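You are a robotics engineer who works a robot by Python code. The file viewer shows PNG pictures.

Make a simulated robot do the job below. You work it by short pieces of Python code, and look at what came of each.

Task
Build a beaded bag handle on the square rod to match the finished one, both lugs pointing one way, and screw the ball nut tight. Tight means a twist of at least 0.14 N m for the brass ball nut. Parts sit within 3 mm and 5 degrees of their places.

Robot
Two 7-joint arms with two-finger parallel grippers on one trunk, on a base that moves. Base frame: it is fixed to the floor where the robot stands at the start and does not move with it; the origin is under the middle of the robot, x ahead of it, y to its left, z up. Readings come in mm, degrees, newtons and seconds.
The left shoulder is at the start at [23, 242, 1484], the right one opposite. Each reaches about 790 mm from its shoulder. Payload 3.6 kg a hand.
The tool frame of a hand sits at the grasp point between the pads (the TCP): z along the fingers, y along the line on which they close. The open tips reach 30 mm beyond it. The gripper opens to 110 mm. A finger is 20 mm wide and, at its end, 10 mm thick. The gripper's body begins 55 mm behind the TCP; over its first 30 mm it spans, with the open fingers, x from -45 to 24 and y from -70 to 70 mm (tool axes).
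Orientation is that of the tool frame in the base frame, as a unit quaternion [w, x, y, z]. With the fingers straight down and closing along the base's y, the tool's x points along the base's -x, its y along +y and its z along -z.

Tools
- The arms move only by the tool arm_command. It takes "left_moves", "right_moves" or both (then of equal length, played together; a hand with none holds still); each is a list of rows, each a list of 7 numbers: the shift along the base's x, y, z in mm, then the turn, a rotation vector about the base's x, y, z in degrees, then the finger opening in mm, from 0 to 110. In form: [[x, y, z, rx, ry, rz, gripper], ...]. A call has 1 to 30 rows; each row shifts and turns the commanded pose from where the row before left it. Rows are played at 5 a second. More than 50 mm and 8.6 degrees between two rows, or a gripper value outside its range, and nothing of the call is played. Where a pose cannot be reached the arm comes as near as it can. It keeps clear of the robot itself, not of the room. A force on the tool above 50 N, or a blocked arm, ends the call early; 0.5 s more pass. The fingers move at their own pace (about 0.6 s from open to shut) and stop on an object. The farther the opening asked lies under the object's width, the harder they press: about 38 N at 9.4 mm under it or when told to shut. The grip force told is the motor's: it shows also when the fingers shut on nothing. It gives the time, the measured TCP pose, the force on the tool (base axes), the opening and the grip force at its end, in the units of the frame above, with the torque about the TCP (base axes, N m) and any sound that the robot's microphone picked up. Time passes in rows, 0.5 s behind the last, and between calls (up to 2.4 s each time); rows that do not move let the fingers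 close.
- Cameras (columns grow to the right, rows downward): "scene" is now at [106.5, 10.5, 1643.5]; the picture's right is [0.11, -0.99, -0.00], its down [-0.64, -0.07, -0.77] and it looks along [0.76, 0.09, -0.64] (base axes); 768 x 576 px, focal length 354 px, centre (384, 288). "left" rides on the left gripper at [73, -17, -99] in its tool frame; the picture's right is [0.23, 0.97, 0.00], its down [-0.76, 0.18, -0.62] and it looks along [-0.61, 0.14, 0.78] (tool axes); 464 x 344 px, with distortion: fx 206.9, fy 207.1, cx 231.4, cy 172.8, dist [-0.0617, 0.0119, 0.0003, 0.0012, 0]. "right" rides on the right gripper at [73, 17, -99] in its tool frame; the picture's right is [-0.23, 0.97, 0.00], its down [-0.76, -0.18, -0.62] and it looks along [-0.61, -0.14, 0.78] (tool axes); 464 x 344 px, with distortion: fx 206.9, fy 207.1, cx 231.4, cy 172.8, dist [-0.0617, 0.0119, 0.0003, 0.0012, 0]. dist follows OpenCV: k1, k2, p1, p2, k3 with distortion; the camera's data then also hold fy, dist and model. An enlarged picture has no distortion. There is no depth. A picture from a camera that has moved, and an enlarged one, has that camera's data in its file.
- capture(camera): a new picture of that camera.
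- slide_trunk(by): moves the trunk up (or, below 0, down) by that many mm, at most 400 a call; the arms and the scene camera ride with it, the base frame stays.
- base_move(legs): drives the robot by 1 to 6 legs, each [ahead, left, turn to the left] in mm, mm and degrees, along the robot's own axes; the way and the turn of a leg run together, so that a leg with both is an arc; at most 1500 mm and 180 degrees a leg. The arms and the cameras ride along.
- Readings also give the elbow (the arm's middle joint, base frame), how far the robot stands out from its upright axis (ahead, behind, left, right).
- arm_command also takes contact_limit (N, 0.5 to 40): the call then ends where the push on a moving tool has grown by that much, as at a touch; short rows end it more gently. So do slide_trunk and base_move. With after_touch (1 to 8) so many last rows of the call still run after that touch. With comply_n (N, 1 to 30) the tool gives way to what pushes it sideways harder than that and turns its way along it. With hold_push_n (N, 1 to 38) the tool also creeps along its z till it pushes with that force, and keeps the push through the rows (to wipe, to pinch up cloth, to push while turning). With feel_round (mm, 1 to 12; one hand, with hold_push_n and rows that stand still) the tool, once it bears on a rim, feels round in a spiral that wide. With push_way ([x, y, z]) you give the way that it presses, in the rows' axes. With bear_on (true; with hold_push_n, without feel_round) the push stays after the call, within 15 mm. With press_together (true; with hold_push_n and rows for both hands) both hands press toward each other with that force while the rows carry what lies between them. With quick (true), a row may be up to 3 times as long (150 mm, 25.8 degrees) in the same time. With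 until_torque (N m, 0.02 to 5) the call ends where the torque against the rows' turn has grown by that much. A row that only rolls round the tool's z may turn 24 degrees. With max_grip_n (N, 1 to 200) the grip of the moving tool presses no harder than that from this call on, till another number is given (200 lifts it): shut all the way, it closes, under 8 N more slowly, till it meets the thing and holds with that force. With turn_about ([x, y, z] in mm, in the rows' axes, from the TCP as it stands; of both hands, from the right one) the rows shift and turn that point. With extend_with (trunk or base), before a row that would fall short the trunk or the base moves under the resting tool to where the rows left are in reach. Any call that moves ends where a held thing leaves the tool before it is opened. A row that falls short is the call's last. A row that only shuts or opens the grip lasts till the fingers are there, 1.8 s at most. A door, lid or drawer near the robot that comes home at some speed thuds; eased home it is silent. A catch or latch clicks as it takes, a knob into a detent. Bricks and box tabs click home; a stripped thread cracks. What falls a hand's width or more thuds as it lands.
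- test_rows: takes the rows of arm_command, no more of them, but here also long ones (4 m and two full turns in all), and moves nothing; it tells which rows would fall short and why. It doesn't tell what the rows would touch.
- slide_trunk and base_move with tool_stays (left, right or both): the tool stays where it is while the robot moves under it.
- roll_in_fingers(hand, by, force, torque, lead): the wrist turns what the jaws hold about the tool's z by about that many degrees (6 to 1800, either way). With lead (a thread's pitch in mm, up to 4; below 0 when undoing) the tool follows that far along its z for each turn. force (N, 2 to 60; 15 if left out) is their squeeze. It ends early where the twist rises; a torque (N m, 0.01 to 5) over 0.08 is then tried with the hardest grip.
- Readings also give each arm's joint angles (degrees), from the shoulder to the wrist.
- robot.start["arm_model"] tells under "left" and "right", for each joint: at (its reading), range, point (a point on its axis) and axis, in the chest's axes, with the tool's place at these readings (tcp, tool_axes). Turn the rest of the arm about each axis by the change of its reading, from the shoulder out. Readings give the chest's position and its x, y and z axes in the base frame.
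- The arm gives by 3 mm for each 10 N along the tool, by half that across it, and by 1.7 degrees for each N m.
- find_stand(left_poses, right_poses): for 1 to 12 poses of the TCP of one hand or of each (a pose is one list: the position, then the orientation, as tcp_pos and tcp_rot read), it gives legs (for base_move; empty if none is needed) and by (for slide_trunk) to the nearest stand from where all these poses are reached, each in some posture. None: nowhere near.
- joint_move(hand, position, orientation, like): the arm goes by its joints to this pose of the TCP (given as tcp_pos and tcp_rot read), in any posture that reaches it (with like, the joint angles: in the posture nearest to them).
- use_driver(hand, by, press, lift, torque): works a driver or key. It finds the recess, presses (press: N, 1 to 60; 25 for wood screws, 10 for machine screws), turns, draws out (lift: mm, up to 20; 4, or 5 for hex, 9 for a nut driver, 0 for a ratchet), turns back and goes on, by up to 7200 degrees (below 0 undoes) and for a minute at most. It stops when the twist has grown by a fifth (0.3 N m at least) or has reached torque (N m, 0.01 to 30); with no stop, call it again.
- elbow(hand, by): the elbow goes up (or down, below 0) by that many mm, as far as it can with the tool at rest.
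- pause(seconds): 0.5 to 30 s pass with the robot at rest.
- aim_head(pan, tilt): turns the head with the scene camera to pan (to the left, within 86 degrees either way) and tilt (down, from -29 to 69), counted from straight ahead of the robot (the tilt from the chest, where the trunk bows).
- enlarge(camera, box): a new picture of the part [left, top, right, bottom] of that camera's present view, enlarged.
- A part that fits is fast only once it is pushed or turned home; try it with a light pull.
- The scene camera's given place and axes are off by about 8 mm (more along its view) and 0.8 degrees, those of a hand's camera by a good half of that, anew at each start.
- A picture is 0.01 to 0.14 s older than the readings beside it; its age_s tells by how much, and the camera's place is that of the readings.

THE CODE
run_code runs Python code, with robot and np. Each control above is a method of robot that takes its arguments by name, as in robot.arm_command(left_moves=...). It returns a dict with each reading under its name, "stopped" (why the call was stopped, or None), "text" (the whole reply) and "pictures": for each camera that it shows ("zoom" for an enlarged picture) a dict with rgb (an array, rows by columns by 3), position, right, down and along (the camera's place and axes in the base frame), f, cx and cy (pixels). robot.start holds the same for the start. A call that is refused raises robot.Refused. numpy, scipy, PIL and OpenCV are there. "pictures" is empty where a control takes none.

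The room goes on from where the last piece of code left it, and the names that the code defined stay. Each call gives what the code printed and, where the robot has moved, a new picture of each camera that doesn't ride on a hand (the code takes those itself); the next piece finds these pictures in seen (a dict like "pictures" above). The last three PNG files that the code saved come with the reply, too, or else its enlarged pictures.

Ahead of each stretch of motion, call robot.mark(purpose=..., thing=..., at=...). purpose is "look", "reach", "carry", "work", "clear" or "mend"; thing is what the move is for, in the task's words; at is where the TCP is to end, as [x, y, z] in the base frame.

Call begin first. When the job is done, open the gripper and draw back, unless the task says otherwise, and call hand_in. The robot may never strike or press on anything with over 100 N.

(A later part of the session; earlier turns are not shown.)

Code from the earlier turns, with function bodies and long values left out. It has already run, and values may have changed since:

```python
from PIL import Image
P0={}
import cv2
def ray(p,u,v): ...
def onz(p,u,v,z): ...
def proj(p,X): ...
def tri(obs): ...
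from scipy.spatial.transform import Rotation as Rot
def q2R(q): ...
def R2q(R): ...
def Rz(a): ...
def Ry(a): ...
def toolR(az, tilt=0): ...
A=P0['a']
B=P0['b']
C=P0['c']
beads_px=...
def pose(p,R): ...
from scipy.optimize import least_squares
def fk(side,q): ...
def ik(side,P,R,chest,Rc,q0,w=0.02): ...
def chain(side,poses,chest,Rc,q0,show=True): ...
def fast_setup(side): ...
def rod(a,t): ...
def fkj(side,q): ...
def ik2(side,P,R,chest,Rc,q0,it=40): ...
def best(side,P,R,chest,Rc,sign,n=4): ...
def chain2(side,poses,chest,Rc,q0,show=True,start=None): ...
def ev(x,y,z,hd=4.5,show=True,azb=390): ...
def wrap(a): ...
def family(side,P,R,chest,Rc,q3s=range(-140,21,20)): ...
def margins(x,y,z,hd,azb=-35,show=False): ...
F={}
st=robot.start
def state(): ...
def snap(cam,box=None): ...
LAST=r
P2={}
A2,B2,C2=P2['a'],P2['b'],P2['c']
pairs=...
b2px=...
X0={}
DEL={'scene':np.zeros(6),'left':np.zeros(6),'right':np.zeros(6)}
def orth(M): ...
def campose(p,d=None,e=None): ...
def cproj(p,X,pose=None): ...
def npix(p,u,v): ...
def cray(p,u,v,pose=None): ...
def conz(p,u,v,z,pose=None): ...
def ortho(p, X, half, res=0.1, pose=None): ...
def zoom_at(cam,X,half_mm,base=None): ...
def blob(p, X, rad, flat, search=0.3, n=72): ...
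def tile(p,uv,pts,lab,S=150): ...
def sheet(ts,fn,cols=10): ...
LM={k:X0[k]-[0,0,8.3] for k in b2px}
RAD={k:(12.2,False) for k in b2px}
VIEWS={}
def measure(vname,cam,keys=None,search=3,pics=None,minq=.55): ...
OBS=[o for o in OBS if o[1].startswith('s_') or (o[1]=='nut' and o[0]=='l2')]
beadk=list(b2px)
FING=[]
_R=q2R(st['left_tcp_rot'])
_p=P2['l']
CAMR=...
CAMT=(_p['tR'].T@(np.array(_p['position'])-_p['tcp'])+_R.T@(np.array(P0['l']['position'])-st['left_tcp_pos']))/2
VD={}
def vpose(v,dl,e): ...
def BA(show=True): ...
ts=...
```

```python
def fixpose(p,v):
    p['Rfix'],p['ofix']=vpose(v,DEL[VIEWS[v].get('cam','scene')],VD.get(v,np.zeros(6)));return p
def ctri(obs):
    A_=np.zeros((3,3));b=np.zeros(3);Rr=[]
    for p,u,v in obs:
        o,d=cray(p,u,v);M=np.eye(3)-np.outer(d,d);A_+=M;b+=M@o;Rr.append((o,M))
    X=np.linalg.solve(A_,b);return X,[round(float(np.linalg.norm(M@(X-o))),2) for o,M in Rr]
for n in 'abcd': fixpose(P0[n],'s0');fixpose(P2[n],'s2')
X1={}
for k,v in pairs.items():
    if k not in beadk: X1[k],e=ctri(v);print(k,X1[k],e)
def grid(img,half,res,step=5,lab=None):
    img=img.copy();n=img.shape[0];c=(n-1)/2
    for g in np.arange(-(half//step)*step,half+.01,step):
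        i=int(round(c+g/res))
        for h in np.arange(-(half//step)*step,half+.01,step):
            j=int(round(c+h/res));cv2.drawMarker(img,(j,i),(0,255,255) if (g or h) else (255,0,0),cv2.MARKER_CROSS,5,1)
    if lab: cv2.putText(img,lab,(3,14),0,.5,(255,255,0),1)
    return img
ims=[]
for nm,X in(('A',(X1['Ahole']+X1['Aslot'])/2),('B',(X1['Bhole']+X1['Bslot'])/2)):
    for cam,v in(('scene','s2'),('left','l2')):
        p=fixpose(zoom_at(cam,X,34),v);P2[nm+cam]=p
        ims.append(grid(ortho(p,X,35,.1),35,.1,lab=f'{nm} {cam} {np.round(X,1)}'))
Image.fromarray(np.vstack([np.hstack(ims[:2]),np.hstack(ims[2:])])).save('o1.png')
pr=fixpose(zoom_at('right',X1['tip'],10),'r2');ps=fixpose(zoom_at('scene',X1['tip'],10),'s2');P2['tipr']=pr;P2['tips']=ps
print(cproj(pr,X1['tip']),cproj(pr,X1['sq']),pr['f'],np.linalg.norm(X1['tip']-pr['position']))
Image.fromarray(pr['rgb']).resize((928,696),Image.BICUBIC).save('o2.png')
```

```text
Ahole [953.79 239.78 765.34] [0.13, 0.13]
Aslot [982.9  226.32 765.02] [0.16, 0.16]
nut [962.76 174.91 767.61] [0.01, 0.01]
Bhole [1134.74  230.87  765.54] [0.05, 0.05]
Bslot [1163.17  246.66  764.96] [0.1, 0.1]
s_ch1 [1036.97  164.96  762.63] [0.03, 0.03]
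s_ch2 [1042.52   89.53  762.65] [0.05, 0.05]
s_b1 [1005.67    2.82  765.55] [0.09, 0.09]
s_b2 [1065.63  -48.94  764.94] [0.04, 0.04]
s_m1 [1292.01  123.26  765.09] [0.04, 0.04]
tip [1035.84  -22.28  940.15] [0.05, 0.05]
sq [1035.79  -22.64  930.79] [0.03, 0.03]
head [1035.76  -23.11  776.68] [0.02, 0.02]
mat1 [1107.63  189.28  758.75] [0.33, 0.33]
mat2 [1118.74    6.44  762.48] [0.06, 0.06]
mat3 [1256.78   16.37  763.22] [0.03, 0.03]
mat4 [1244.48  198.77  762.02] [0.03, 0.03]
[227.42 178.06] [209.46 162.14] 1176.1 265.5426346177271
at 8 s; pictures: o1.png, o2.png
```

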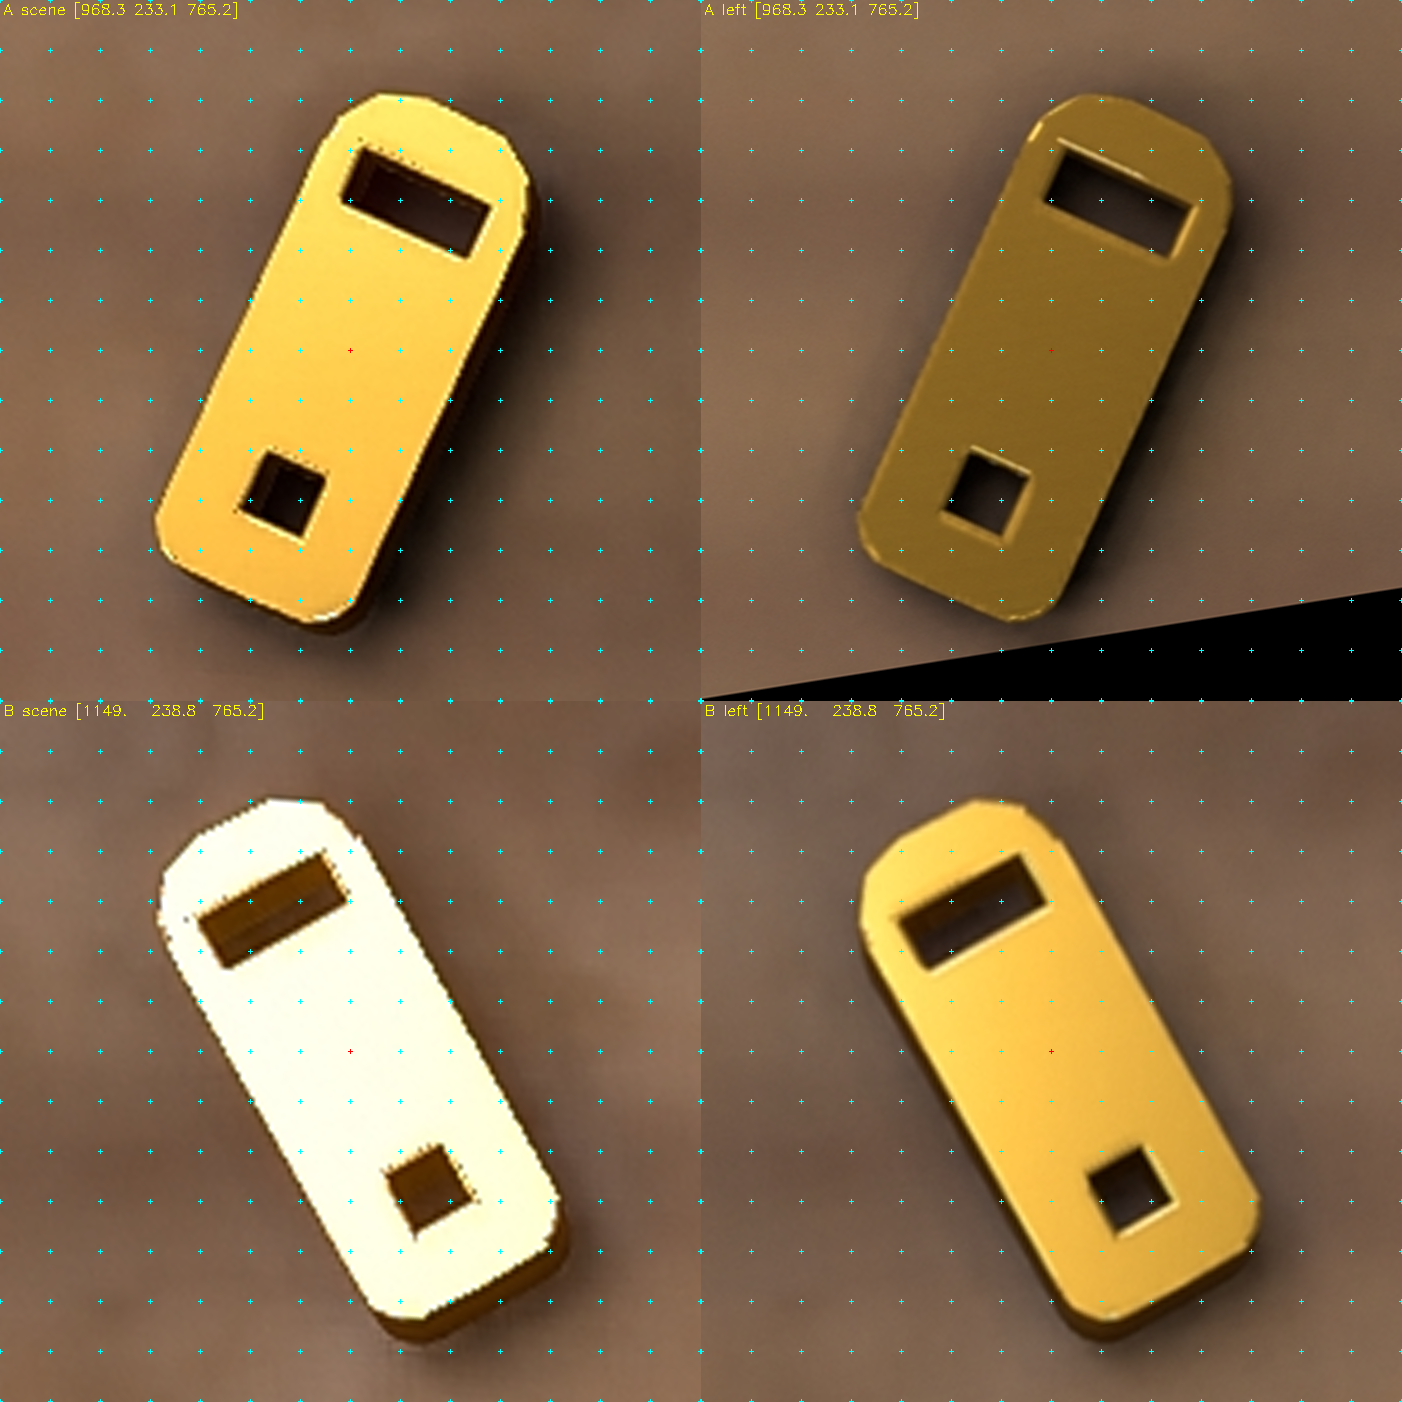

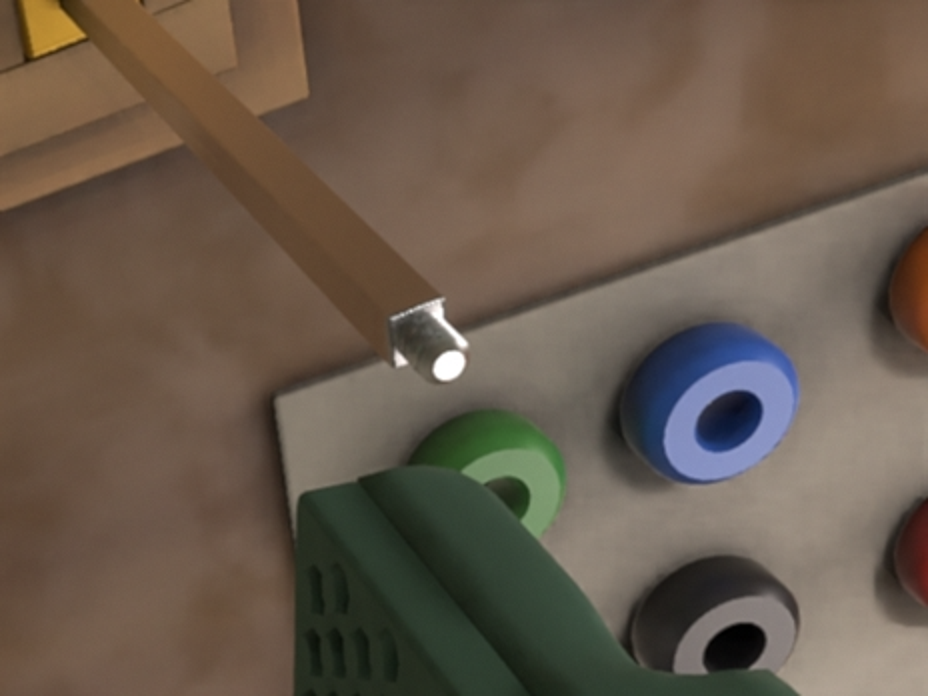

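```python
def azt(R):
    x=R[:,0];y=R[:,1];az=np.degrees(np.arctan2(y[0],-y[1]));h=np.array([np.cos(np.radians(az)),np.sin(np.radians(az)),0])
    return az,np.degrees(np.arctan2(x[2],x@h)),np.degrees(np.arcsin(y[2]))
def hv(a): return np.array([np.cos(np.radians(a)),np.sin(np.radians(a)),0.])
def ease(n,ramp=2):
    w=np.minimum(np.minimum(np.arange(n)+1,n-np.arange(n))/(ramp+1),1.);return np.r_[0,np.cumsum(w)/w.sum()]
def rows_from(poses,grips):
    return [[*map(float,poses[i+1][0]-poses[i][0]),*map(float,np.degrees(Rot.from_matrix(poses[i+1][1]@poses[i][1].T).as_rotvec())),float(grips[i])] for i in range(len(poses)-1)]
def lin(p0,a0,t0,p1,a1,t1,S):
    return [(np.array(p0)+(np.array(p1)-np.array(p0))*s,toolR(a0+(a1-a0)*s,t0+(t1-t0)*s)) for s in S]
def brief(r,side='left'):
    R=q2R(r[side+'_tcp_rot']);print('t',r['clock'],'stop',r['stopped'],'| tcp',r[side+'_tcp_pos'],'az/tilt/roll',np.round(azt(R),2),'F',r[side+'_force'],'M',r[side+'_moment'],'w',r[side+'_grip_width'],'gf',r[side+'_gripper_force'],'q',r[side+'_joint angles'])
    extra=[l for l in r['text'].split('\n') if not l.startswith(('left_','right_','clock','trunk travel','robot x','stands out','chest','head pan','at '))]
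    if extra: print('  ',extra)
def do(fn,**k):
    global LAST
    r=fn(**k);LAST=r;brief(r);return r
pl=np.array(LAST['left_tcp_pos']);al=azt(q2R(LAST['left_tcp_rot']));prr=np.array(LAST['right_tcp_pos']);ar=azt(q2R(LAST['right_tcp_rot']));print(al,ar)
TR=250
Aaz=np.degrees(np.arctan2(*(X1['Aslot']-X1['Ahole'])[[1,0]]));print(Aaz)
gA=X1['Ahole']*[1,1,0]+33.1*hv(Aaz)+[0,0,792.3]
RR=toolR(236,-65);camR=np.array([1036,-22,0])+340*hv(232)+[0,0,930];parkR=camR-RR@np.array([73,17,-99.]);print(gA,parkR)
S1=np.linspace(0,1,15);S1=ease(14,1)
midL=(pl+gA+[0,0,TR+45])/2
L1=rows_from(lin(pl,al[0],0,midL,80,-8,S1),np.linspace(105,70,14))
R1=rows_from(lin(prr,ar[0],0,parkR+[0,0,TR],236,-65,ease(14,2)),[110]*14)
L2=rows_from(lin(midL,80,-8,gA+[0,0,TR+45],Aaz,-24,ease(15,1)),np.linspace(68,36,15))
print(np.abs(np.linalg.norm(np.array(L1+L2+R1)[:,3:6],axis=1)).max())
print(robot.test_rows(left_moves=L1+L2,right_moves=R1+[[0,0,0,0,0,0,110]]*15)['text'])
```

```text
(np.float64(175.98703653258264), np.float64(0.110551677340152), np.float64(-0.11857929983777801)) (np.float64(176.21606537865244), np.float64(-0.003784961981054629), np.float64(-0.11458119808040733))
-24.833073190606648
[983.83 225.88 792.3 ] [ 908.19 -199.47  954.32]
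7.574665328645577
every row is in reach
at 8 s; pictures: scene
```

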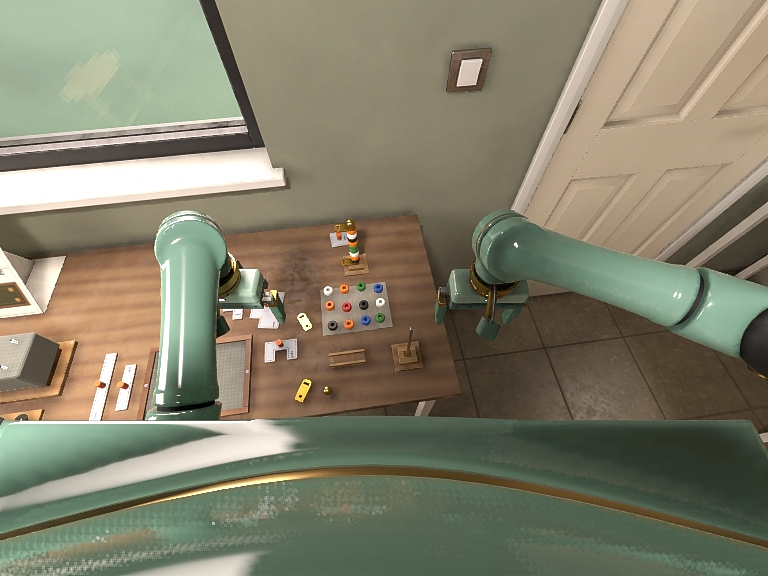

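```python
N=28
preA=gA+[0,0,45]
Lr=rows_from(lin(pl,al[0],0,preA+[0,0,TR],Aaz,-24,ease(N,2)),np.r_[np.linspace(105,36,12),[36]*(N-12)])
Rr_=rows_from(lin(prr,ar[0],0,parkR+[0,0,TR],236,-65,ease(16,2)),[110]*16)+[[0,0,0,0,0,0,110]]*(N-16)
print(robot.test_rows(left_moves=Lr,right_moves=Rr_)['text'])
robot.mark(purpose='reach',thing='first lug',at=[float(v) for v in gA])
r=do(robot.arm_command,left_moves=Lr,right_moves=Rr_);brief(r,'right');print(r['left_elbow'],r['right_elbow'],r['stands out'],r['chest position'])
Image.fromarray(np.hstack([snap('left')['rgb'],snap('right')['rgb']])).resize((1856,688),Image.LANCZOS).save('g3.png')
```

```text
every row is in reach
t 16.2 stop None | tcp [982.7, 222.9, 1086.8] az/tilt/roll [-24.81 -24.01  -0.04] F [0.0, -0.3, -0.6] M [-0.01, 0.03, 0.04] w 36.0 gf 0.1 q [39.6, 32.2, -64.0, 99.3, 118.7, -142.2, -85.7]
   ["left joints allow a turn about the tool's z of: [100.0, -290.0]", "right joints allow a turn about the tool's z of: [280.0, -140.0]"]
t 16.2 stop None | tcp [908.0, -200.4, 1205.2] az/tilt/roll [-123.94  -65.11    0.2 ] F [-0.4, -0.4, 0.8] M [-0.01, -0.03, 0.03] w 110.0 gf 0.0 q [-43.7, 50.4, 15.9, 132.7, 114.6, -47.6, -52.7]
   ["left joints allow a turn about the tool's z of: [100.0, -290.0]", "right joints allow a turn about the tool's z of: [280.0, -140.0]"]
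[891.3, 432.9, 1275.3] [538.2, -417.4, 1320.7] [448.0, 315.0, 460.0, 564.0] [661.8, 61.5, 1483.4]
at 16 s; pictures: scene, g3.png
```

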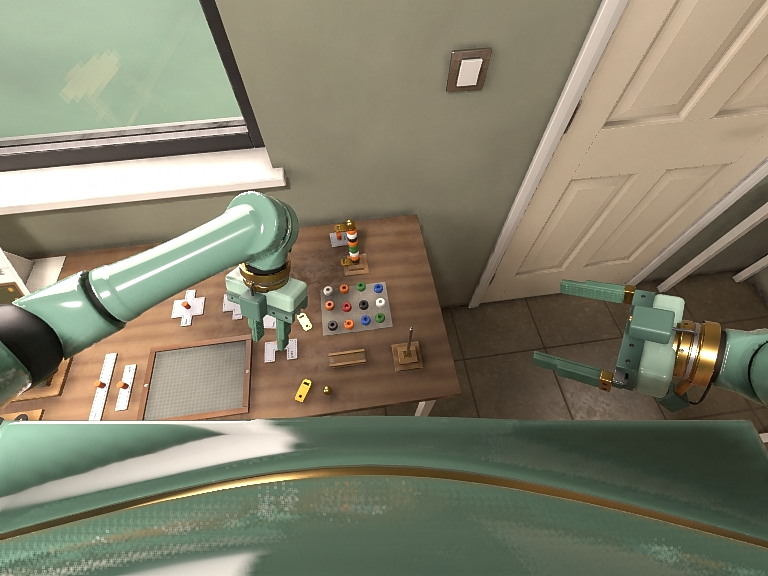

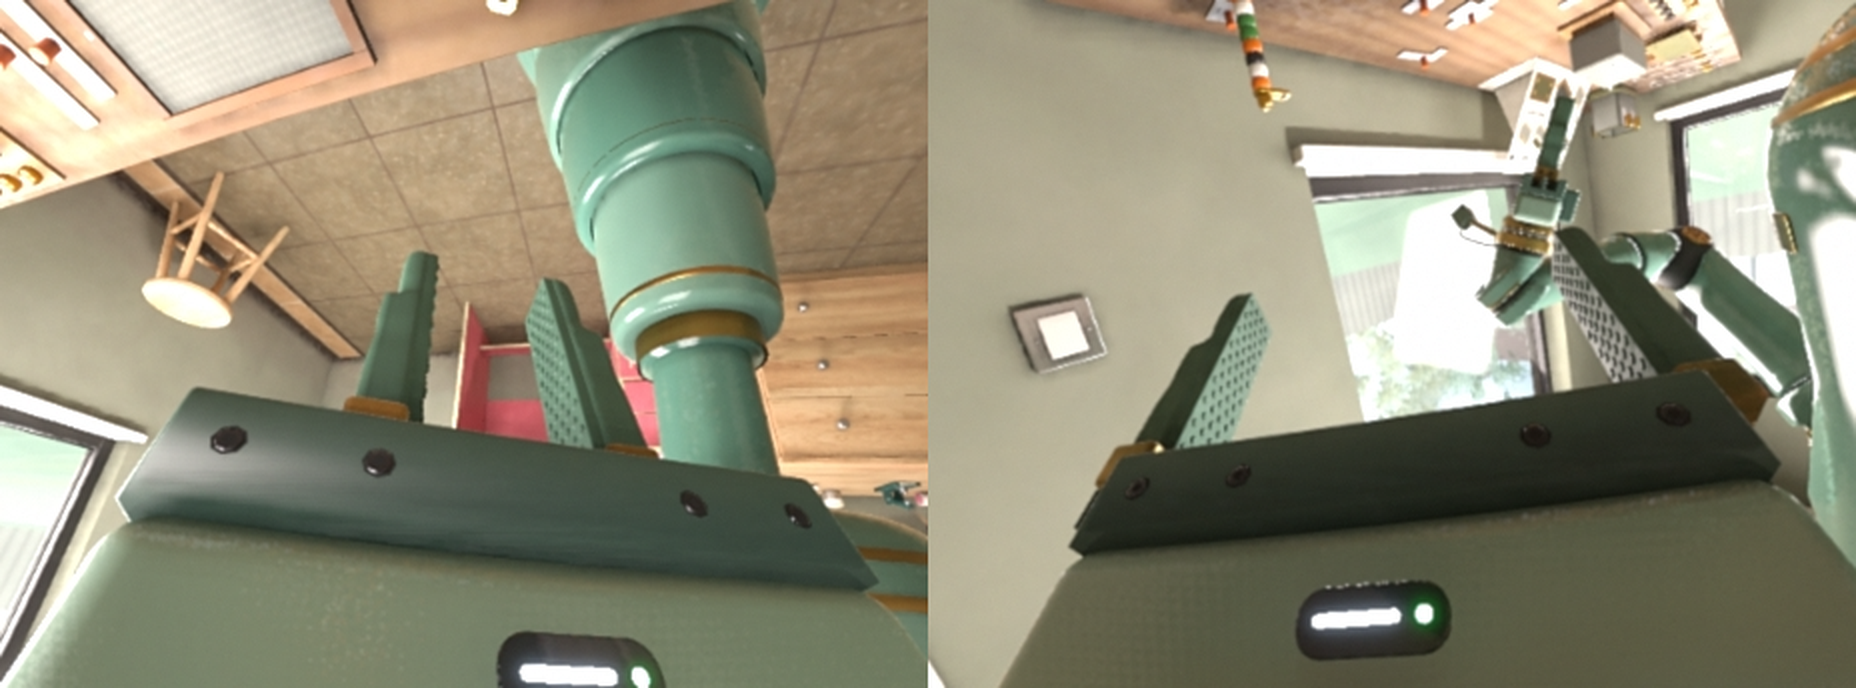

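```python
HIST=[]
def logpose(tag):
    p=snap('left');Rg=orth(np.array([p['right'],p['down'],p['along']]).T)
    t=p['tR'].T@(np.array(p['position'])-p['tcp']);rv=np.degrees(Rot.from_matrix(p['tR'].T@Rg@CAMR.T).as_rotvec())
    pf,Rf,_,_=fkj('left',np.array(LAST['left_joint angles']));pf=p['cax'].T@pf+p['chest']
    HIST.append((tag,p));print(tag,'cam in tool',t,rv,'fk-tcp',pf-p['tcp']);return p
logpose('high')
r=do(robot.slide_trunk,by=-TR);brief(r,'right');print(r['chest position'],r['chest axes'],r['robot x, y, heading'])
logpose('preA')
Image.fromarray(np.hstack([snap('left')['rgb'],snap('right')['rgb']])).resize((1856,688),Image.LANCZOS).save('g3.png')
```

```text
high cam in tool [ 71.68 -19.05 -98.25] [ 0.03 -0.04  0.04] fk-tcp [0.19 1.37 0.13]
t 19.8 stop None | tcp [983.8, 225.8, 837.4] az/tilt/roll [-24.68 -23.88  -0.09] F [0.7, -0.1, 0.3] M [-0.01, -0.02, -0.04] w 36.0 gf 0.0 q [58.3, 38.5, -85.6, 107.1, 114.1, -118.7, -90.7]
t 19.8 stop None | tcp [907.1, -200.8, 954.4] az/tilt/roll [-123.94  -65.11    0.2 ] F [-0.4, 0.5, -0.1] M [0.02, 0.0, 0.02] w 110.0 gf 0.2 q [-47.2, 45.7, 21.3, 136.3, 116.4, -49.5, -57.6]
[696.8, 60.3, 1236.0] [[0.9919, -0.0689, -0.1069], [0.0693, 0.9976, 0.0001], [0.1066, -0.0075, 0.9943]] [659.3, 62.4, -3.9]
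preA cam in tool [ 70.76 -14.85 -96.92] [ 0.06 -0.1   0.08] fk-tcp [-1.45 -0.84  0.52]
at 20 s; pictures: scene, g3.png
```

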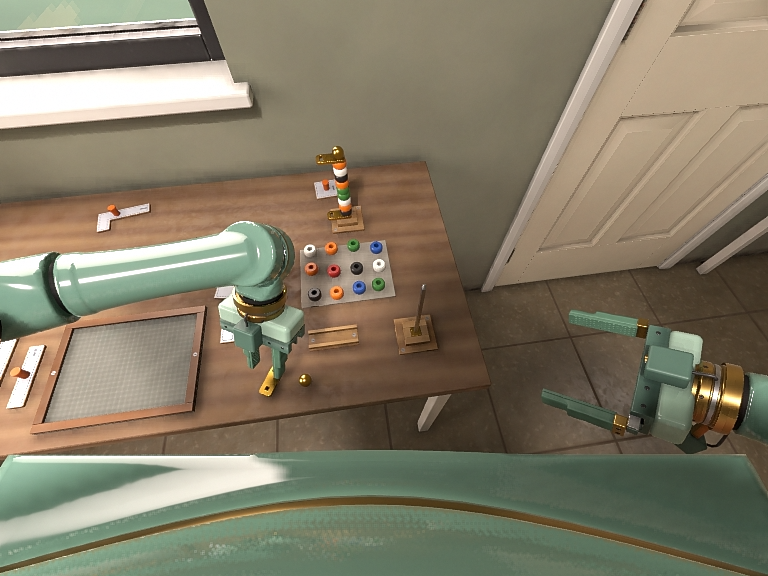

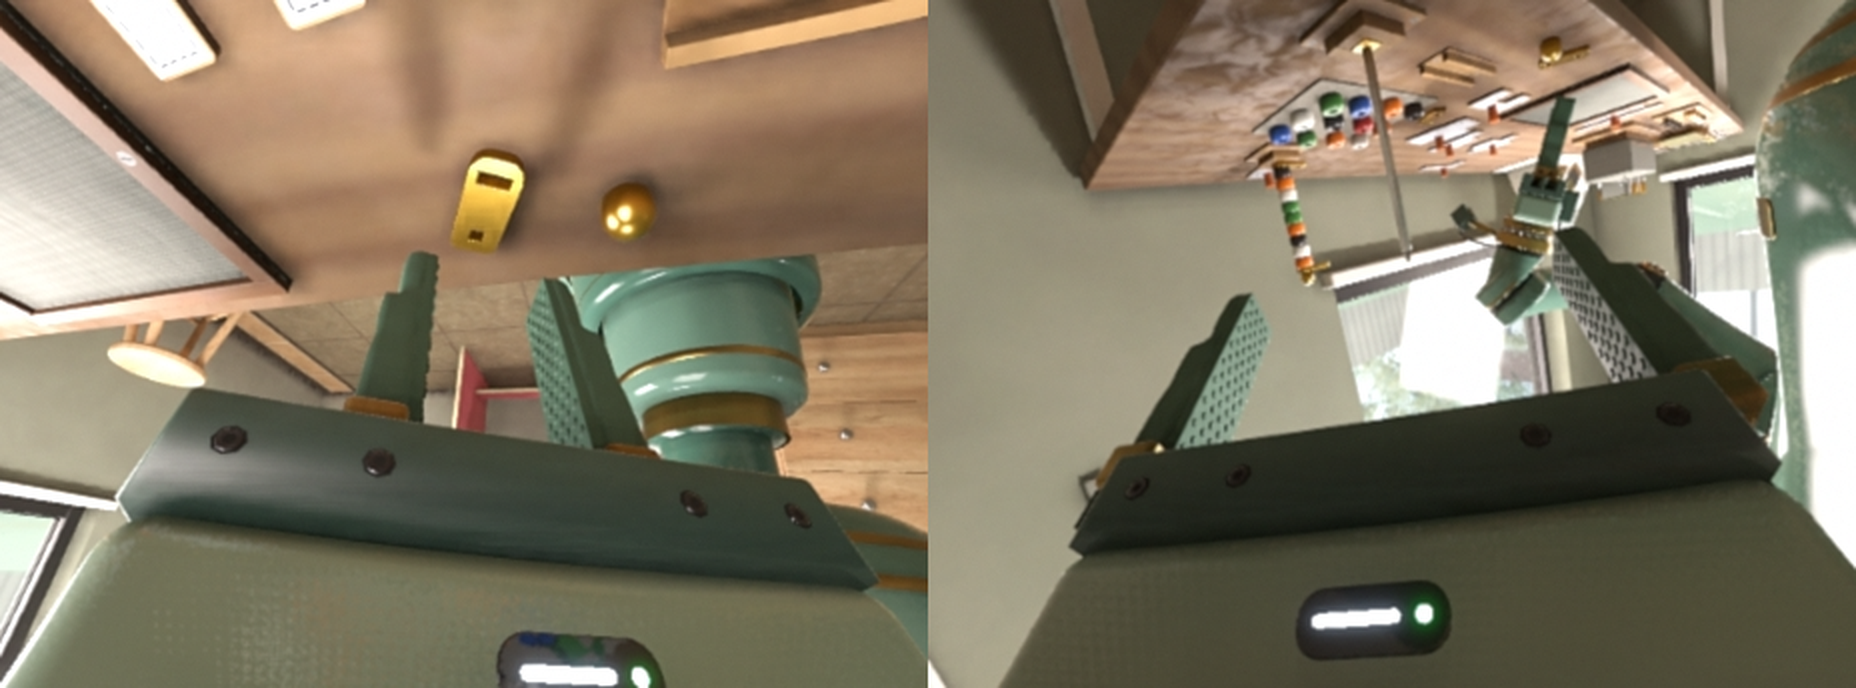

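```python
ts=measure('s3','scene',keys=[k for k in LM if k!='nut'],search=2,minq=.55)
ts+=measure('r3','right',keys=['s_b1','s_b2','s_ch1','s_ch2','g2','b2'],search=3,minq=.55)
ts+=measure('l3','left',keys=['nut'],search=3,minq=.5)
sheet(ts,'m1.png');BA()
Rt=VIEWS['l3']['tR'];pt=VIEWS['l3']['tcp']
za=fixpose(zoom_at('left',(X1['Ahole']+X1['Aslot'])/2,30),'l3')
zf=fixpose(snap('left',[185,108,300,194]),'l3')
zs=fixpose(zoom_at('scene',pt+Rt@[0,0,35],45),'s3')
P3=dict(za=za,zf=zf,zs=zs)
Image.fromarray(np.hstack([za['rgb'],zf['rgb']])).resize((1856,696),Image.BICUBIC).save('g3.png')
Image.fromarray(zs['rgb']).resize((1536,1152),Image.BICUBIC).save('g2.png')
for sy in(-1,1):
    for x in(10,-10): print(sy,x,cproj(zs,pt+Rt@[x,sy*18,30])*2,cproj(zf,pt+Rt@[x,sy*18,30])*2+[928,0])
```

```text
code19:47: RuntimeWarning: invalid value encountered in sqrt
  dd,fr=f(s.x,True);cov=np.linalg.inv(s.jac.T@s.jac);sd=np.sqrt(np.diag(cov))
scene [ 2.41  2.42 -8.01  0.17 -0.09  0.  ] sd [2.02 1.72 1.45 0.15 0.18 0.14]
left [-8.88 -0.55  0.43 -0.09 -0.21  0.  ] sd [0.54 0.46 0.51 0.16 0.17 0.13]
right [-3.09  0.6  -6.4  -0.02 -0.16 -0.36] sd [1.1  1.48 1.19 0.17 0.16 0.14]
l2 12 rms 0.04 max 0.14 [ 0.    0.04 -0.03  0.01 -0.   -0.01]
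r2 11 rms 0.02 max 0.05 [-0.09  0.2  -0.09  0.06  0.03  0.05]
r3 2 rms 0.02 max 0.03 [ 0.12 -0.21  0.11  0.01 -0.03 -0.1 ]
s0 17 rms 0.05 max 0.22 [-0.1  -0.01 -0.14  0.03 -0.04  0.01]
s2 17 rms 0.04 max 0.08 [ 0.07  0.02 -0.07  0.    0.01 -0.01]
s3 17 rms 0.02 max 0.06 [-0.09 -0.05  0.1  -0.   -0.01  0.01]
finger res [ 0.04 -0.26 -0.    0.36  0.2  -0.45 -0.32  0.36]
s_b1 [1006.12    2.32  764.7 ] sd [0.77 0.87 1.01] k2 [1128.66  162.87  778.28]
-1 10 [693.64 455.75] [1213.3   120.11]
-1 -10 [604.32 559.71] [1170.4   323.82]
1 10 [924.76 546.3 ] [1629.64  209.72]
1 -10 [840.83 653.97] [1554.82  399.67]
at 20 s; pictures: m1.png, g3.png, g2.png
```

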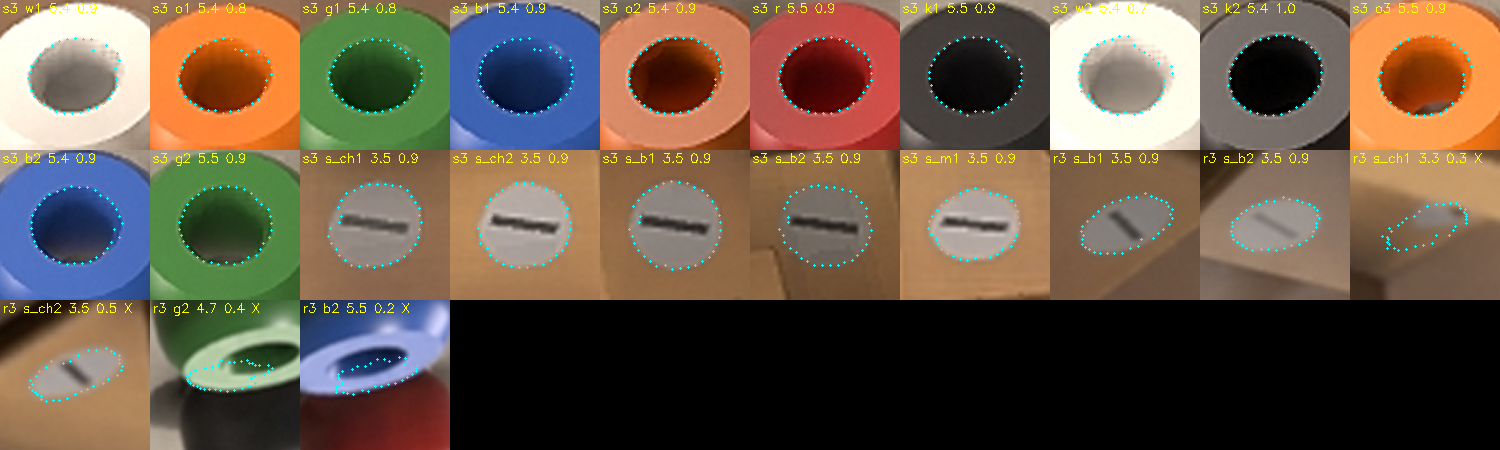

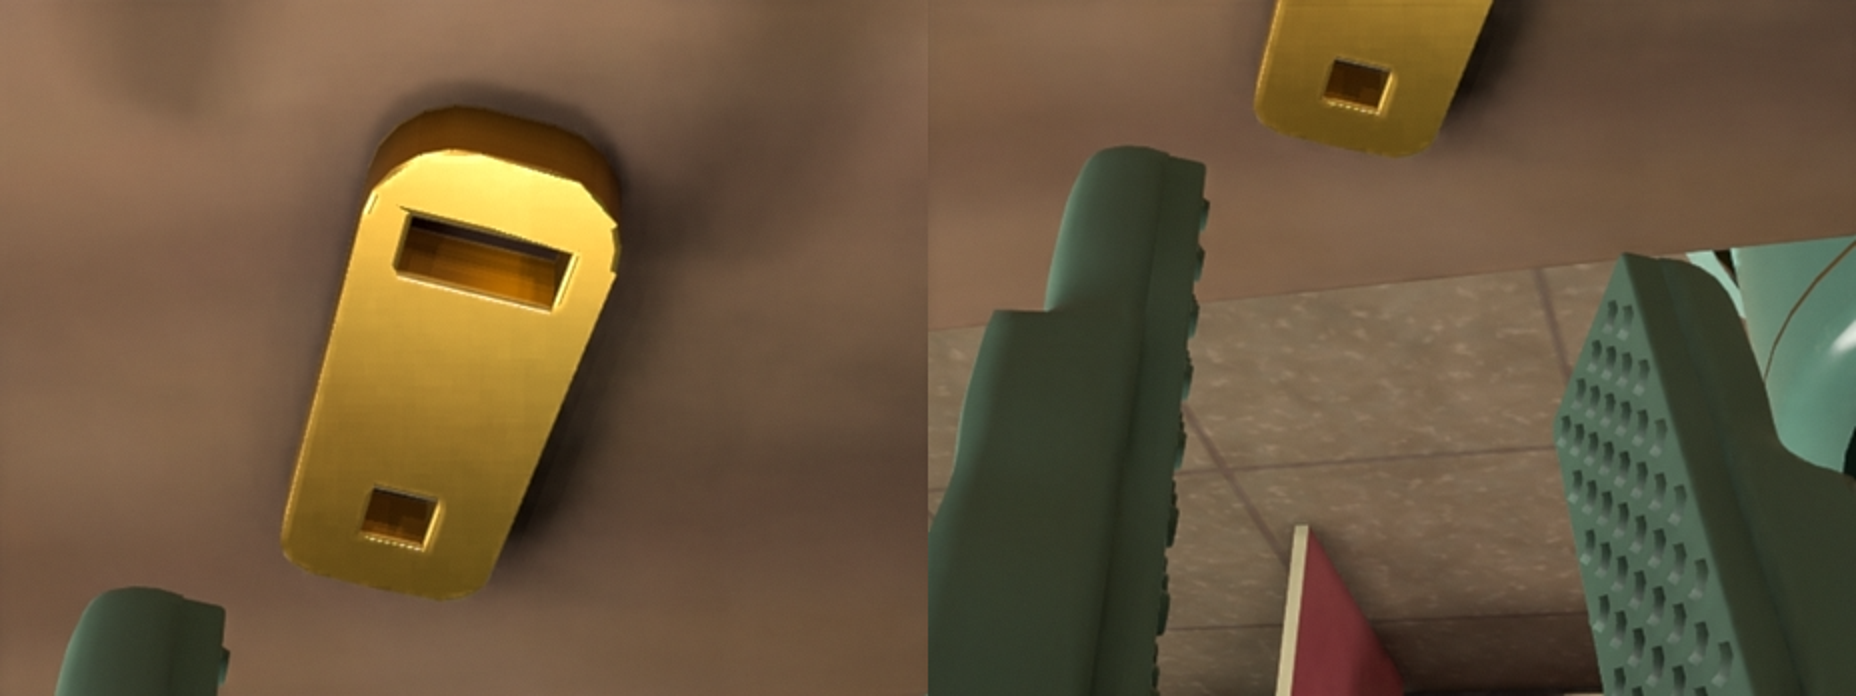

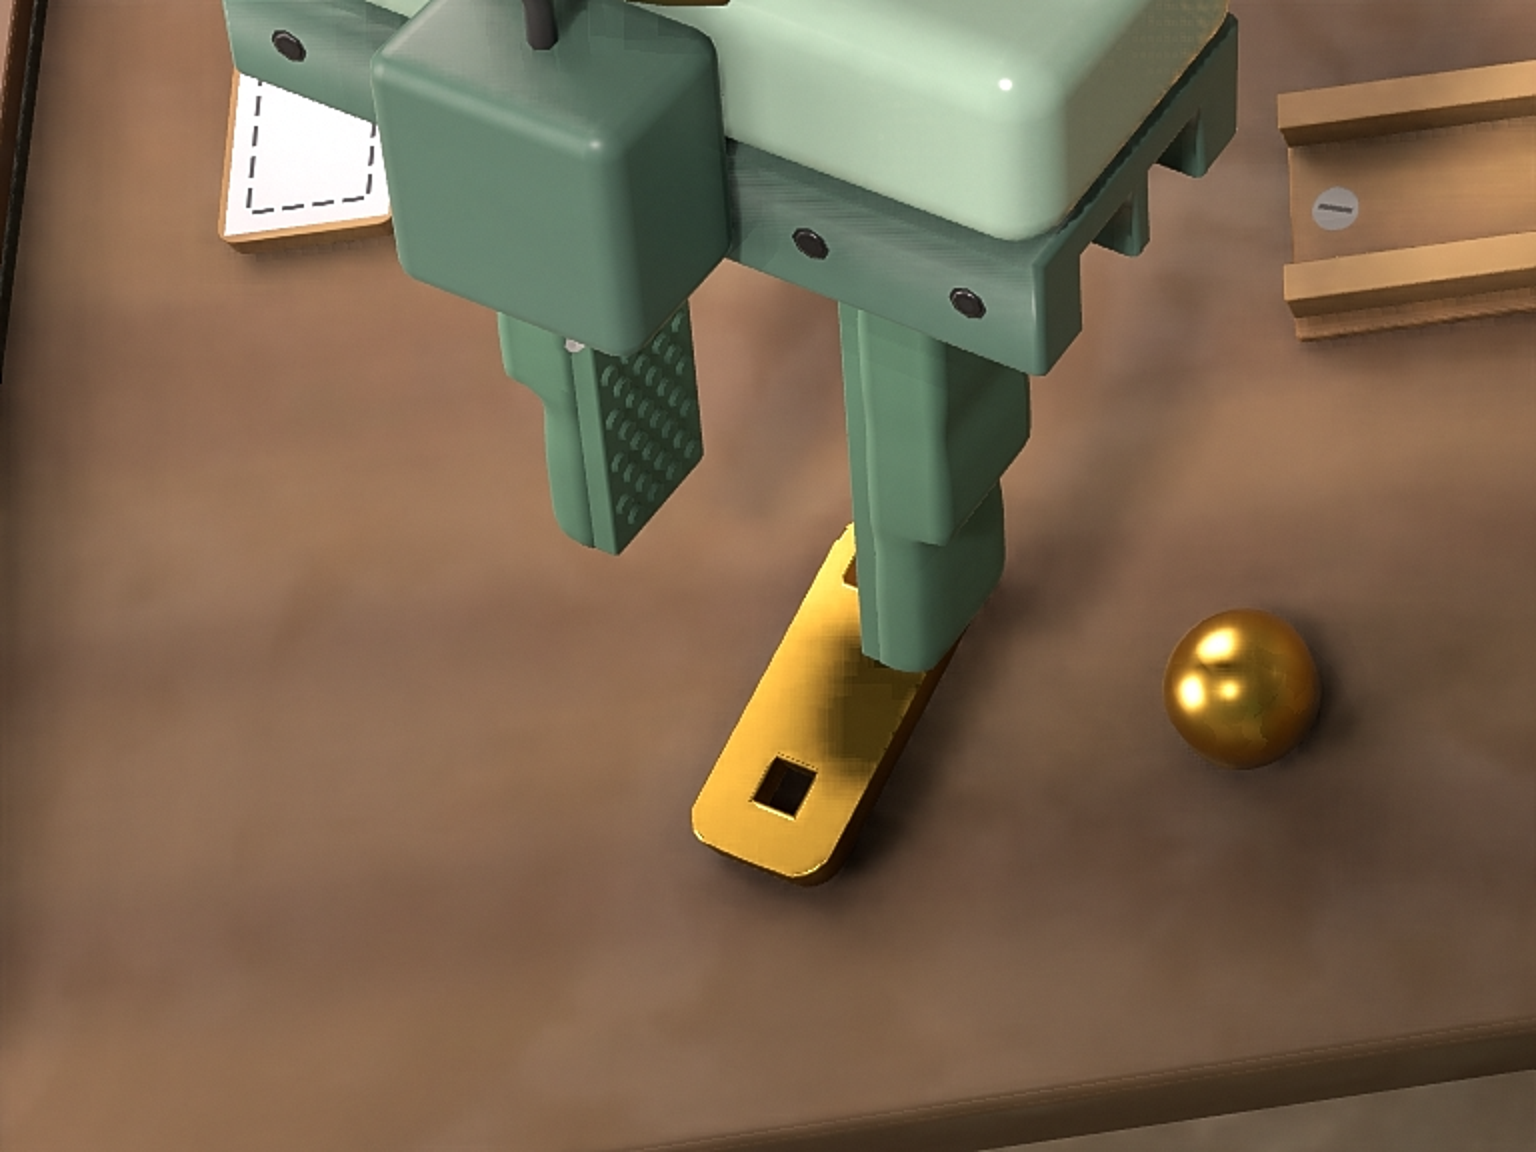

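```python
def addobs(v,k,p,U,V,sc=1,init=None):
    if k not in LM: LM[k]=np.array(init,float)
    OBS.append((v,k,npix(p,(U+.5)/sc-.5,(V+.5)/sc-.5)))
for k in('Ahole','Aslot','Bhole','Bslot'):
    (p0_,u0,v0),(p2_,u2,v2)=pairs[k];addobs('s0',k,p0_,u0,v0,init=X1[k]);addobs('s2',k,p2_,u2,v2)
addobs('l3','Ahole',za,400.5,517,2);addobs('l3','Aslot',za,484,262,2);addobs('s3','Ahole',zs,785.5,788,2);addobs('s3','nut',zs,1242,689,2)
OBS=[o for o in OBS if not(o[0]=='s0' and o[1]=='nut')];addobs('s2','nut',A2,443,425)
# finger corner observations: (view seeing, left view giving the hand pose, sx, sy, opening, normalised pixel)
FO=[]
for nm,sy,px in(('f1',-1,[(277,75),(274,183)]),('f2',1,[(180,64),(130,150)])):
    for sx,u in zip((1,-1),px): FO.append(('l2','l2',sx,sy,110.4,npix(F[nm],*u)))
def n2(p,U,V,sc=2): return npix(p,(U+.5)/sc-.5,(V+.5)/sc-.5)
for sx,sy,U,V in((1,-1,704,453),(-1,-1,618,555),(-1,1,863,657)): FO.append(('s3','l3',sx,sy,36,n2(zs,U,V)))
for sx,sy,U,V in((1,-1,1205-928,163),(1,1,1626-928,253),(-1,1,1555-928,423)): FO.append(('l3','l3',sx,sy,36,n2(zf,U,V)))
TAU=np.array([0,0,0,0,0,0,9.7,.8]);CAM0=np.array([73,-17,-99.])
def toolpose(p,e=None,tau=None):
    tau=TAU if tau is None else tau
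    Rg=orth(np.array([p['right'],p['down'],p['along']]).T);Rt=Rg@CAMR.T@Rot.from_rotvec(np.radians(tau[3:6])).as_matrix();t=np.array(p['position'])-Rt@(CAM0+tau[:3])
    if e is not None:
        Re=Rot.from_rotvec(np.radians(e[3:])).as_matrix();Rt=Re@Rt;t=p['tcp']+Re@(t-p['tcp'])+e[:3]
    return t,Rt
ESIG=np.array([.2,.2,.2,.04,.04,.04])
def BA(show=True):
    global TAU
    vs=sorted({o[0] for o in OBS});ks=sorted({o[1] for o in OBS});cams=['scene','left','right']
    grp={v:([i for i,o in enumerate(OBS) if o[0]==v]) for v in vs}
    idx={v:np.array([ks.index(OBS[i][1]) for i in grp[v]]) for v in vs};mm={v:np.array([OBS[i][2] for i in grp[v]]) for v in vs}
    x0=np.r_[np.concatenate([DEL[c] for c in cams]),TAU,np.concatenate([VD.get(v,np.zeros(6)) for v in vs]),np.concatenate([LM[k] for k in ks])]
    sg={'scene':np.array([5,5,8,.6,.6,.6]),'left':np.array([5,5,5,.4,.4,.4]),'right':np.array([5,5,5,.4,.4,.4])}
    wk=np.array([1. if k.startswith('s_') else .5 for k in ks])
    def un(x): return {c:x[6*i:6*i+6] for i,c in enumerate(cams)},x[18:26],{v:x[26+6*i:32+6*i] for i,v in enumerate(vs)},x[26+6*len(vs):].reshape(-1,3)
    def f(x,det=False):
        D,T,E,L=un(x);out=[];dd={};PP={}
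        for v in vs:
            cam=VIEWS[v].get('cam','scene');R,o=PP[v]=vpose(v,D[cam],E[v]);c=(L[idx[v]]-o)@R
            r=(c[:,:2]/c[:,2:]-mm[v])*c[:,2:];dd[v]=r
            s=0.06+c[:,2:]*0.00012;r=r/s*wk[idx[v]][:,None];out.append((r/np.sqrt(.5+.5*np.sqrt(1+r*r/2.25))).ravel())
            out.append(E[v]/ESIG/(3 if v=='s0' else 1))
        for c in cams: out.append(D[c]/sg[c])
        out.append((T-[0,0,0,0,0,0,9.7,.8])/[.4,.4,.4,.1,.1,.1,.4,.4]);fr=[]
        for v,lv,sx,sy,op,m in FO:
            t,Rt=toolpose(VIEWS[lv],E[lv],T);R,o=PP[v];c=(t+Rt@np.array([sx*T[6],sy*(op/2+T[7]),30])-o)@R;fr.append((c[:2]/c[2]-m)*c[2])
        out.append(np.ravel(fr)/.25)
        bz=[L[i,2] for i,k in enumerate(ks) if k in beadk];out.append((np.array(bz)-np.mean(bz))/.1)
        for a,b in(('s_ch1','s_ch2'),('s_b1','s_b2'),('s_b1','s_m1'),('Ahole','Aslot'),('Ahole','Bhole'),('Ahole','Bslot')): out.append([(L[ks.index(a),2]-L[ks.index(b),2])/.1])
        if det: return dd,np.array(fr)
        return np.concatenate(out)
    s=least_squares(f,x0,max_nfev=25);D,T,E,L=un(s.x);DEL.update(D);VD.update(E);TAU=T
    for k,l in zip(ks,L):LM[k]=l.copy()
    dd,fr=f(s.x,True);sd=np.sqrt(np.diag(np.linalg.pinv(s.jac.T@s.jac)))
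    if show:
        for i,c in enumerate(cams):print(c,D[c],'sd',sd[6*i:6*i+6])
        print('tau',T)
        for v in vs:print(v,len(dd[v]),'rms %.2f max %.2f'%(np.sqrt((dd[v]**2).mean()),np.abs(dd[v]).max()),E[v])
        print('finger res',fr.ravel());print('s_b1',LM['s_b1'],'sd',sd[26+6*len(vs):].reshape(-1,3)[ks.index('s_b1')],'k2',LM['k2'])
BA()
for k in('Ahole','Aslot','Bhole','Bslot','nut','s_ch1'):print(k,LM[k])
t,Rt=toolpose(VIEWS['l3'],VD['l3']);print(t,azt(Rt))
for tag,p in HIST: print(tag,toolpose(p)[0],azt(toolpose(p)[1]))
```

```text
scene [ 3.24  5.61 -9.04  0.24 -0.28 -0.18] sd [1.3  1.12 0.96 0.08 0.1  0.09]
left [-8.28 -2.38 -1.71 -0.07  0.11 -0.05] sd [0.43 0.51 0.51 0.09 0.09 0.09]
right [-2.65 -1.59 -6.94 -0.06  0.06 -0.5 ] sd [0.84 1.02 0.88 0.12 0.12 0.1 ]
tau [-0.39 -0.04 -0.18  0.03  0.08 -0.03  9.68  0.79]
l2 12 rms 0.06 max 0.12 [ 0.03  0.02 -0.1   0.   -0.    0.01]
l3 2 rms 0.06 max 0.10 [ 0.13 -0.03 -0.    0.   -0.01 -0.01]
r2 11 rms 0.04 max 0.08 [-0.16  0.01 -0.05  0.    0.04  0.02]
r3 2 rms 0.08 max 0.10 [ 0.01  0.01  0.16  0.04 -0.01 -0.01]
s0 21 rms 0.12 max 0.32 [-0.37 -0.31  0.06  0.   -0.01 -0.03]
s2 22 rms 0.08 max 0.25 [-0.03 -0.01  0.01 -0.01  0.01 -0.01]
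s3 19 rms 0.03 max 0.11 [ 0.06  0.04 -0.03  0.01 -0.01  0.01]
finger res [-0.1  -0.05 -0.2  -0.2   0.11 -0.07 -0.04 -0.01 -0.    0.34 -0.1   0.06
 -0.01 -0.25  0.29  0.06 -0.04 -0.02  0.01  0.39]
s_b1 [1004.25    3.6   763.26] sd [0.36 0.4  0.55] k2 [1126.4   164.94  776.95]
Ahole [950.6  240.75 763.49]
Aslot [979.84 227.72 763.49]
Bhole [1132.53  232.94  763.48]
Bslot [1160.66  248.84  763.48]
nut [960.2  176.36 764.68]
s_ch1 [1034.82  166.59  760.39]
[980.71 225.09 836.09] (np.float64(-24.768597367330337), np.float64(-23.89314924373827), np.float64(-0.16660349390462612))
high [ 982.53  225.33 1086.23] (np.float64(-24.84295736525656), np.float64(-23.962404881032302), np.float64(-0.09930950963057707))
preA [980.58 225.12 836.09] (np.float64(-24.761601219765293), np.float64(-23.897579156625753), np.float64(-0.16242027805793843))
at 20 s; pictures: none, as the robot has not moved
```

```python
def edge_line(p,P_a,P_b,nrm,w=1.2,n=30,pose=None):
    img=cv2.GaussianBlur(cv2.cvtColor(p['rgb'],cv2.COLOR_RGB2LAB).astype(np.float32),(0,0),0.8)
    s=np.linspace(0,1,n);off=np.arange(-w,w+.01,.04);W=np.array(P_a)[None,None]+s[:,None,None]*(np.array(P_b)-P_a)+off[None,:,None]*np.array(nrm)
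    uv=cproj(p,W,pose).astype(np.float32);S=cv2.remap(img,uv[...,0],uv[...,1],cv2.INTER_LINEAR)
    g=np.linalg.norm(S[:,4:]-S[:,:-4],axis=2);e=off[2:-2][g.argmax(1)];M=np.c_[np.ones(n),s-.5];c=np.array([np.median(e),0])
    for i in range(10):
        r=e-M@c;wt=1/(1+(r/.12)**2);c=np.linalg.lstsq(M*wt[:,None],e*wt,rcond=None)[0]
    return c[0],np.degrees(c[1]/np.linalg.norm(np.array(P_b)-P_a)),float((np.abs(r)<.2).mean())
def lugedges(p,H,az,s0=-5,s1=32):
    d=hv(az);n=hv(az+90)
    return [np.round(edge_line(p,H+s0*d+sg*11*n,H+s1*d+sg*11*n,n),2).tolist() for sg in(1,-1)]
fixpose(za,'l3');
for nm,p,v in(('za',za,'l3'),('s2',P2['Ascene'],'s2'),('l2',P2['Aleft'],'l2')): print('A',nm,lugedges(fixpose(p,v),LM['Ahole'],-24))
for nm,p,v in(('s2',P2['Bscene'],'s2'),('l2',P2['Bleft'],'l2')): print('B',nm,lugedges(fixpose(p,v),LM['Bhole'],29.5))
print('base plate screws',LM['s_b2']-LM['s_b1'],'channel',np.degrees(np.arctan2(*(LM['s_ch1']-LM['s_ch2'])[[1,0]])))
for n in 'abcd': fixpose(P0[n],'s0');fixpose(P2[n],'s2')
for k in('tip','sq','head','mat2','mat3'): X1[k],e=ctri(pairs[k]);print(k,X1[k],e)
zr=fixpose(zoom_at('right',X1['tip']-[0,0,8],10),'r3');zt_=fixpose(zoom_at('scene',X1['tip'],10),'s3');zb=fixpose(zoom_at('scene',X1['head'],38),'s3')
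print(cproj(zr,X1['tip'])*2,cproj(zr,X1['sq'])*2,cproj(zt_,X1['tip']),cproj(zt_,X1['sq']))
Image.fromarray(zr['rgb']).resize((928,696),Image.BICUBIC).save('g1.png')
Image.fromarray(zt_['rgb'][188:388,284:484]).resize((800,800),Image.BICUBIC).save('g2.png')
Image.fromarray(grid(ortho(zb,X1['head'],40,.08),40,.08)).save('g3.png')
```

```text
A za [[0.19, -0.21, 1.0], [0.04, -0.08, 1.0]]
A s2 [[0.27, 0.22, 0.97], [0.23, -0.37, 1.0]]
A l2 [[0.4, 0.01, 1.0], [0.31, -0.19, 1.0]]
B s2 [[-0.09, 0.21, 0.97], [-0.22, -0.16, 1.0]]
B l2 [[0.17, 0.07, 1.0], [-0.01, -0.31, 1.0]]
base plate screws [ 60.16 -51.48   0.05] channel 94.3994206576586
tip [1033.83  -21.42  938.79] [0.24, 0.24]
sq [1033.8   -21.78  929.4 ] [0.22, 0.22]
head [1034.08  -22.22  774.79] [0.06, 0.06]
mat2 [1117.36    7.75  760.45] [0.02, 0.02]
mat3 [1256.11   18.26  761.  ] [0.02, 0.02]
[474.19 405.75] [459.79 337.91] [384.83 288.36] [382.63 308.44]
at 20 s; pictures: g1.png, g2.png, g3.png
```

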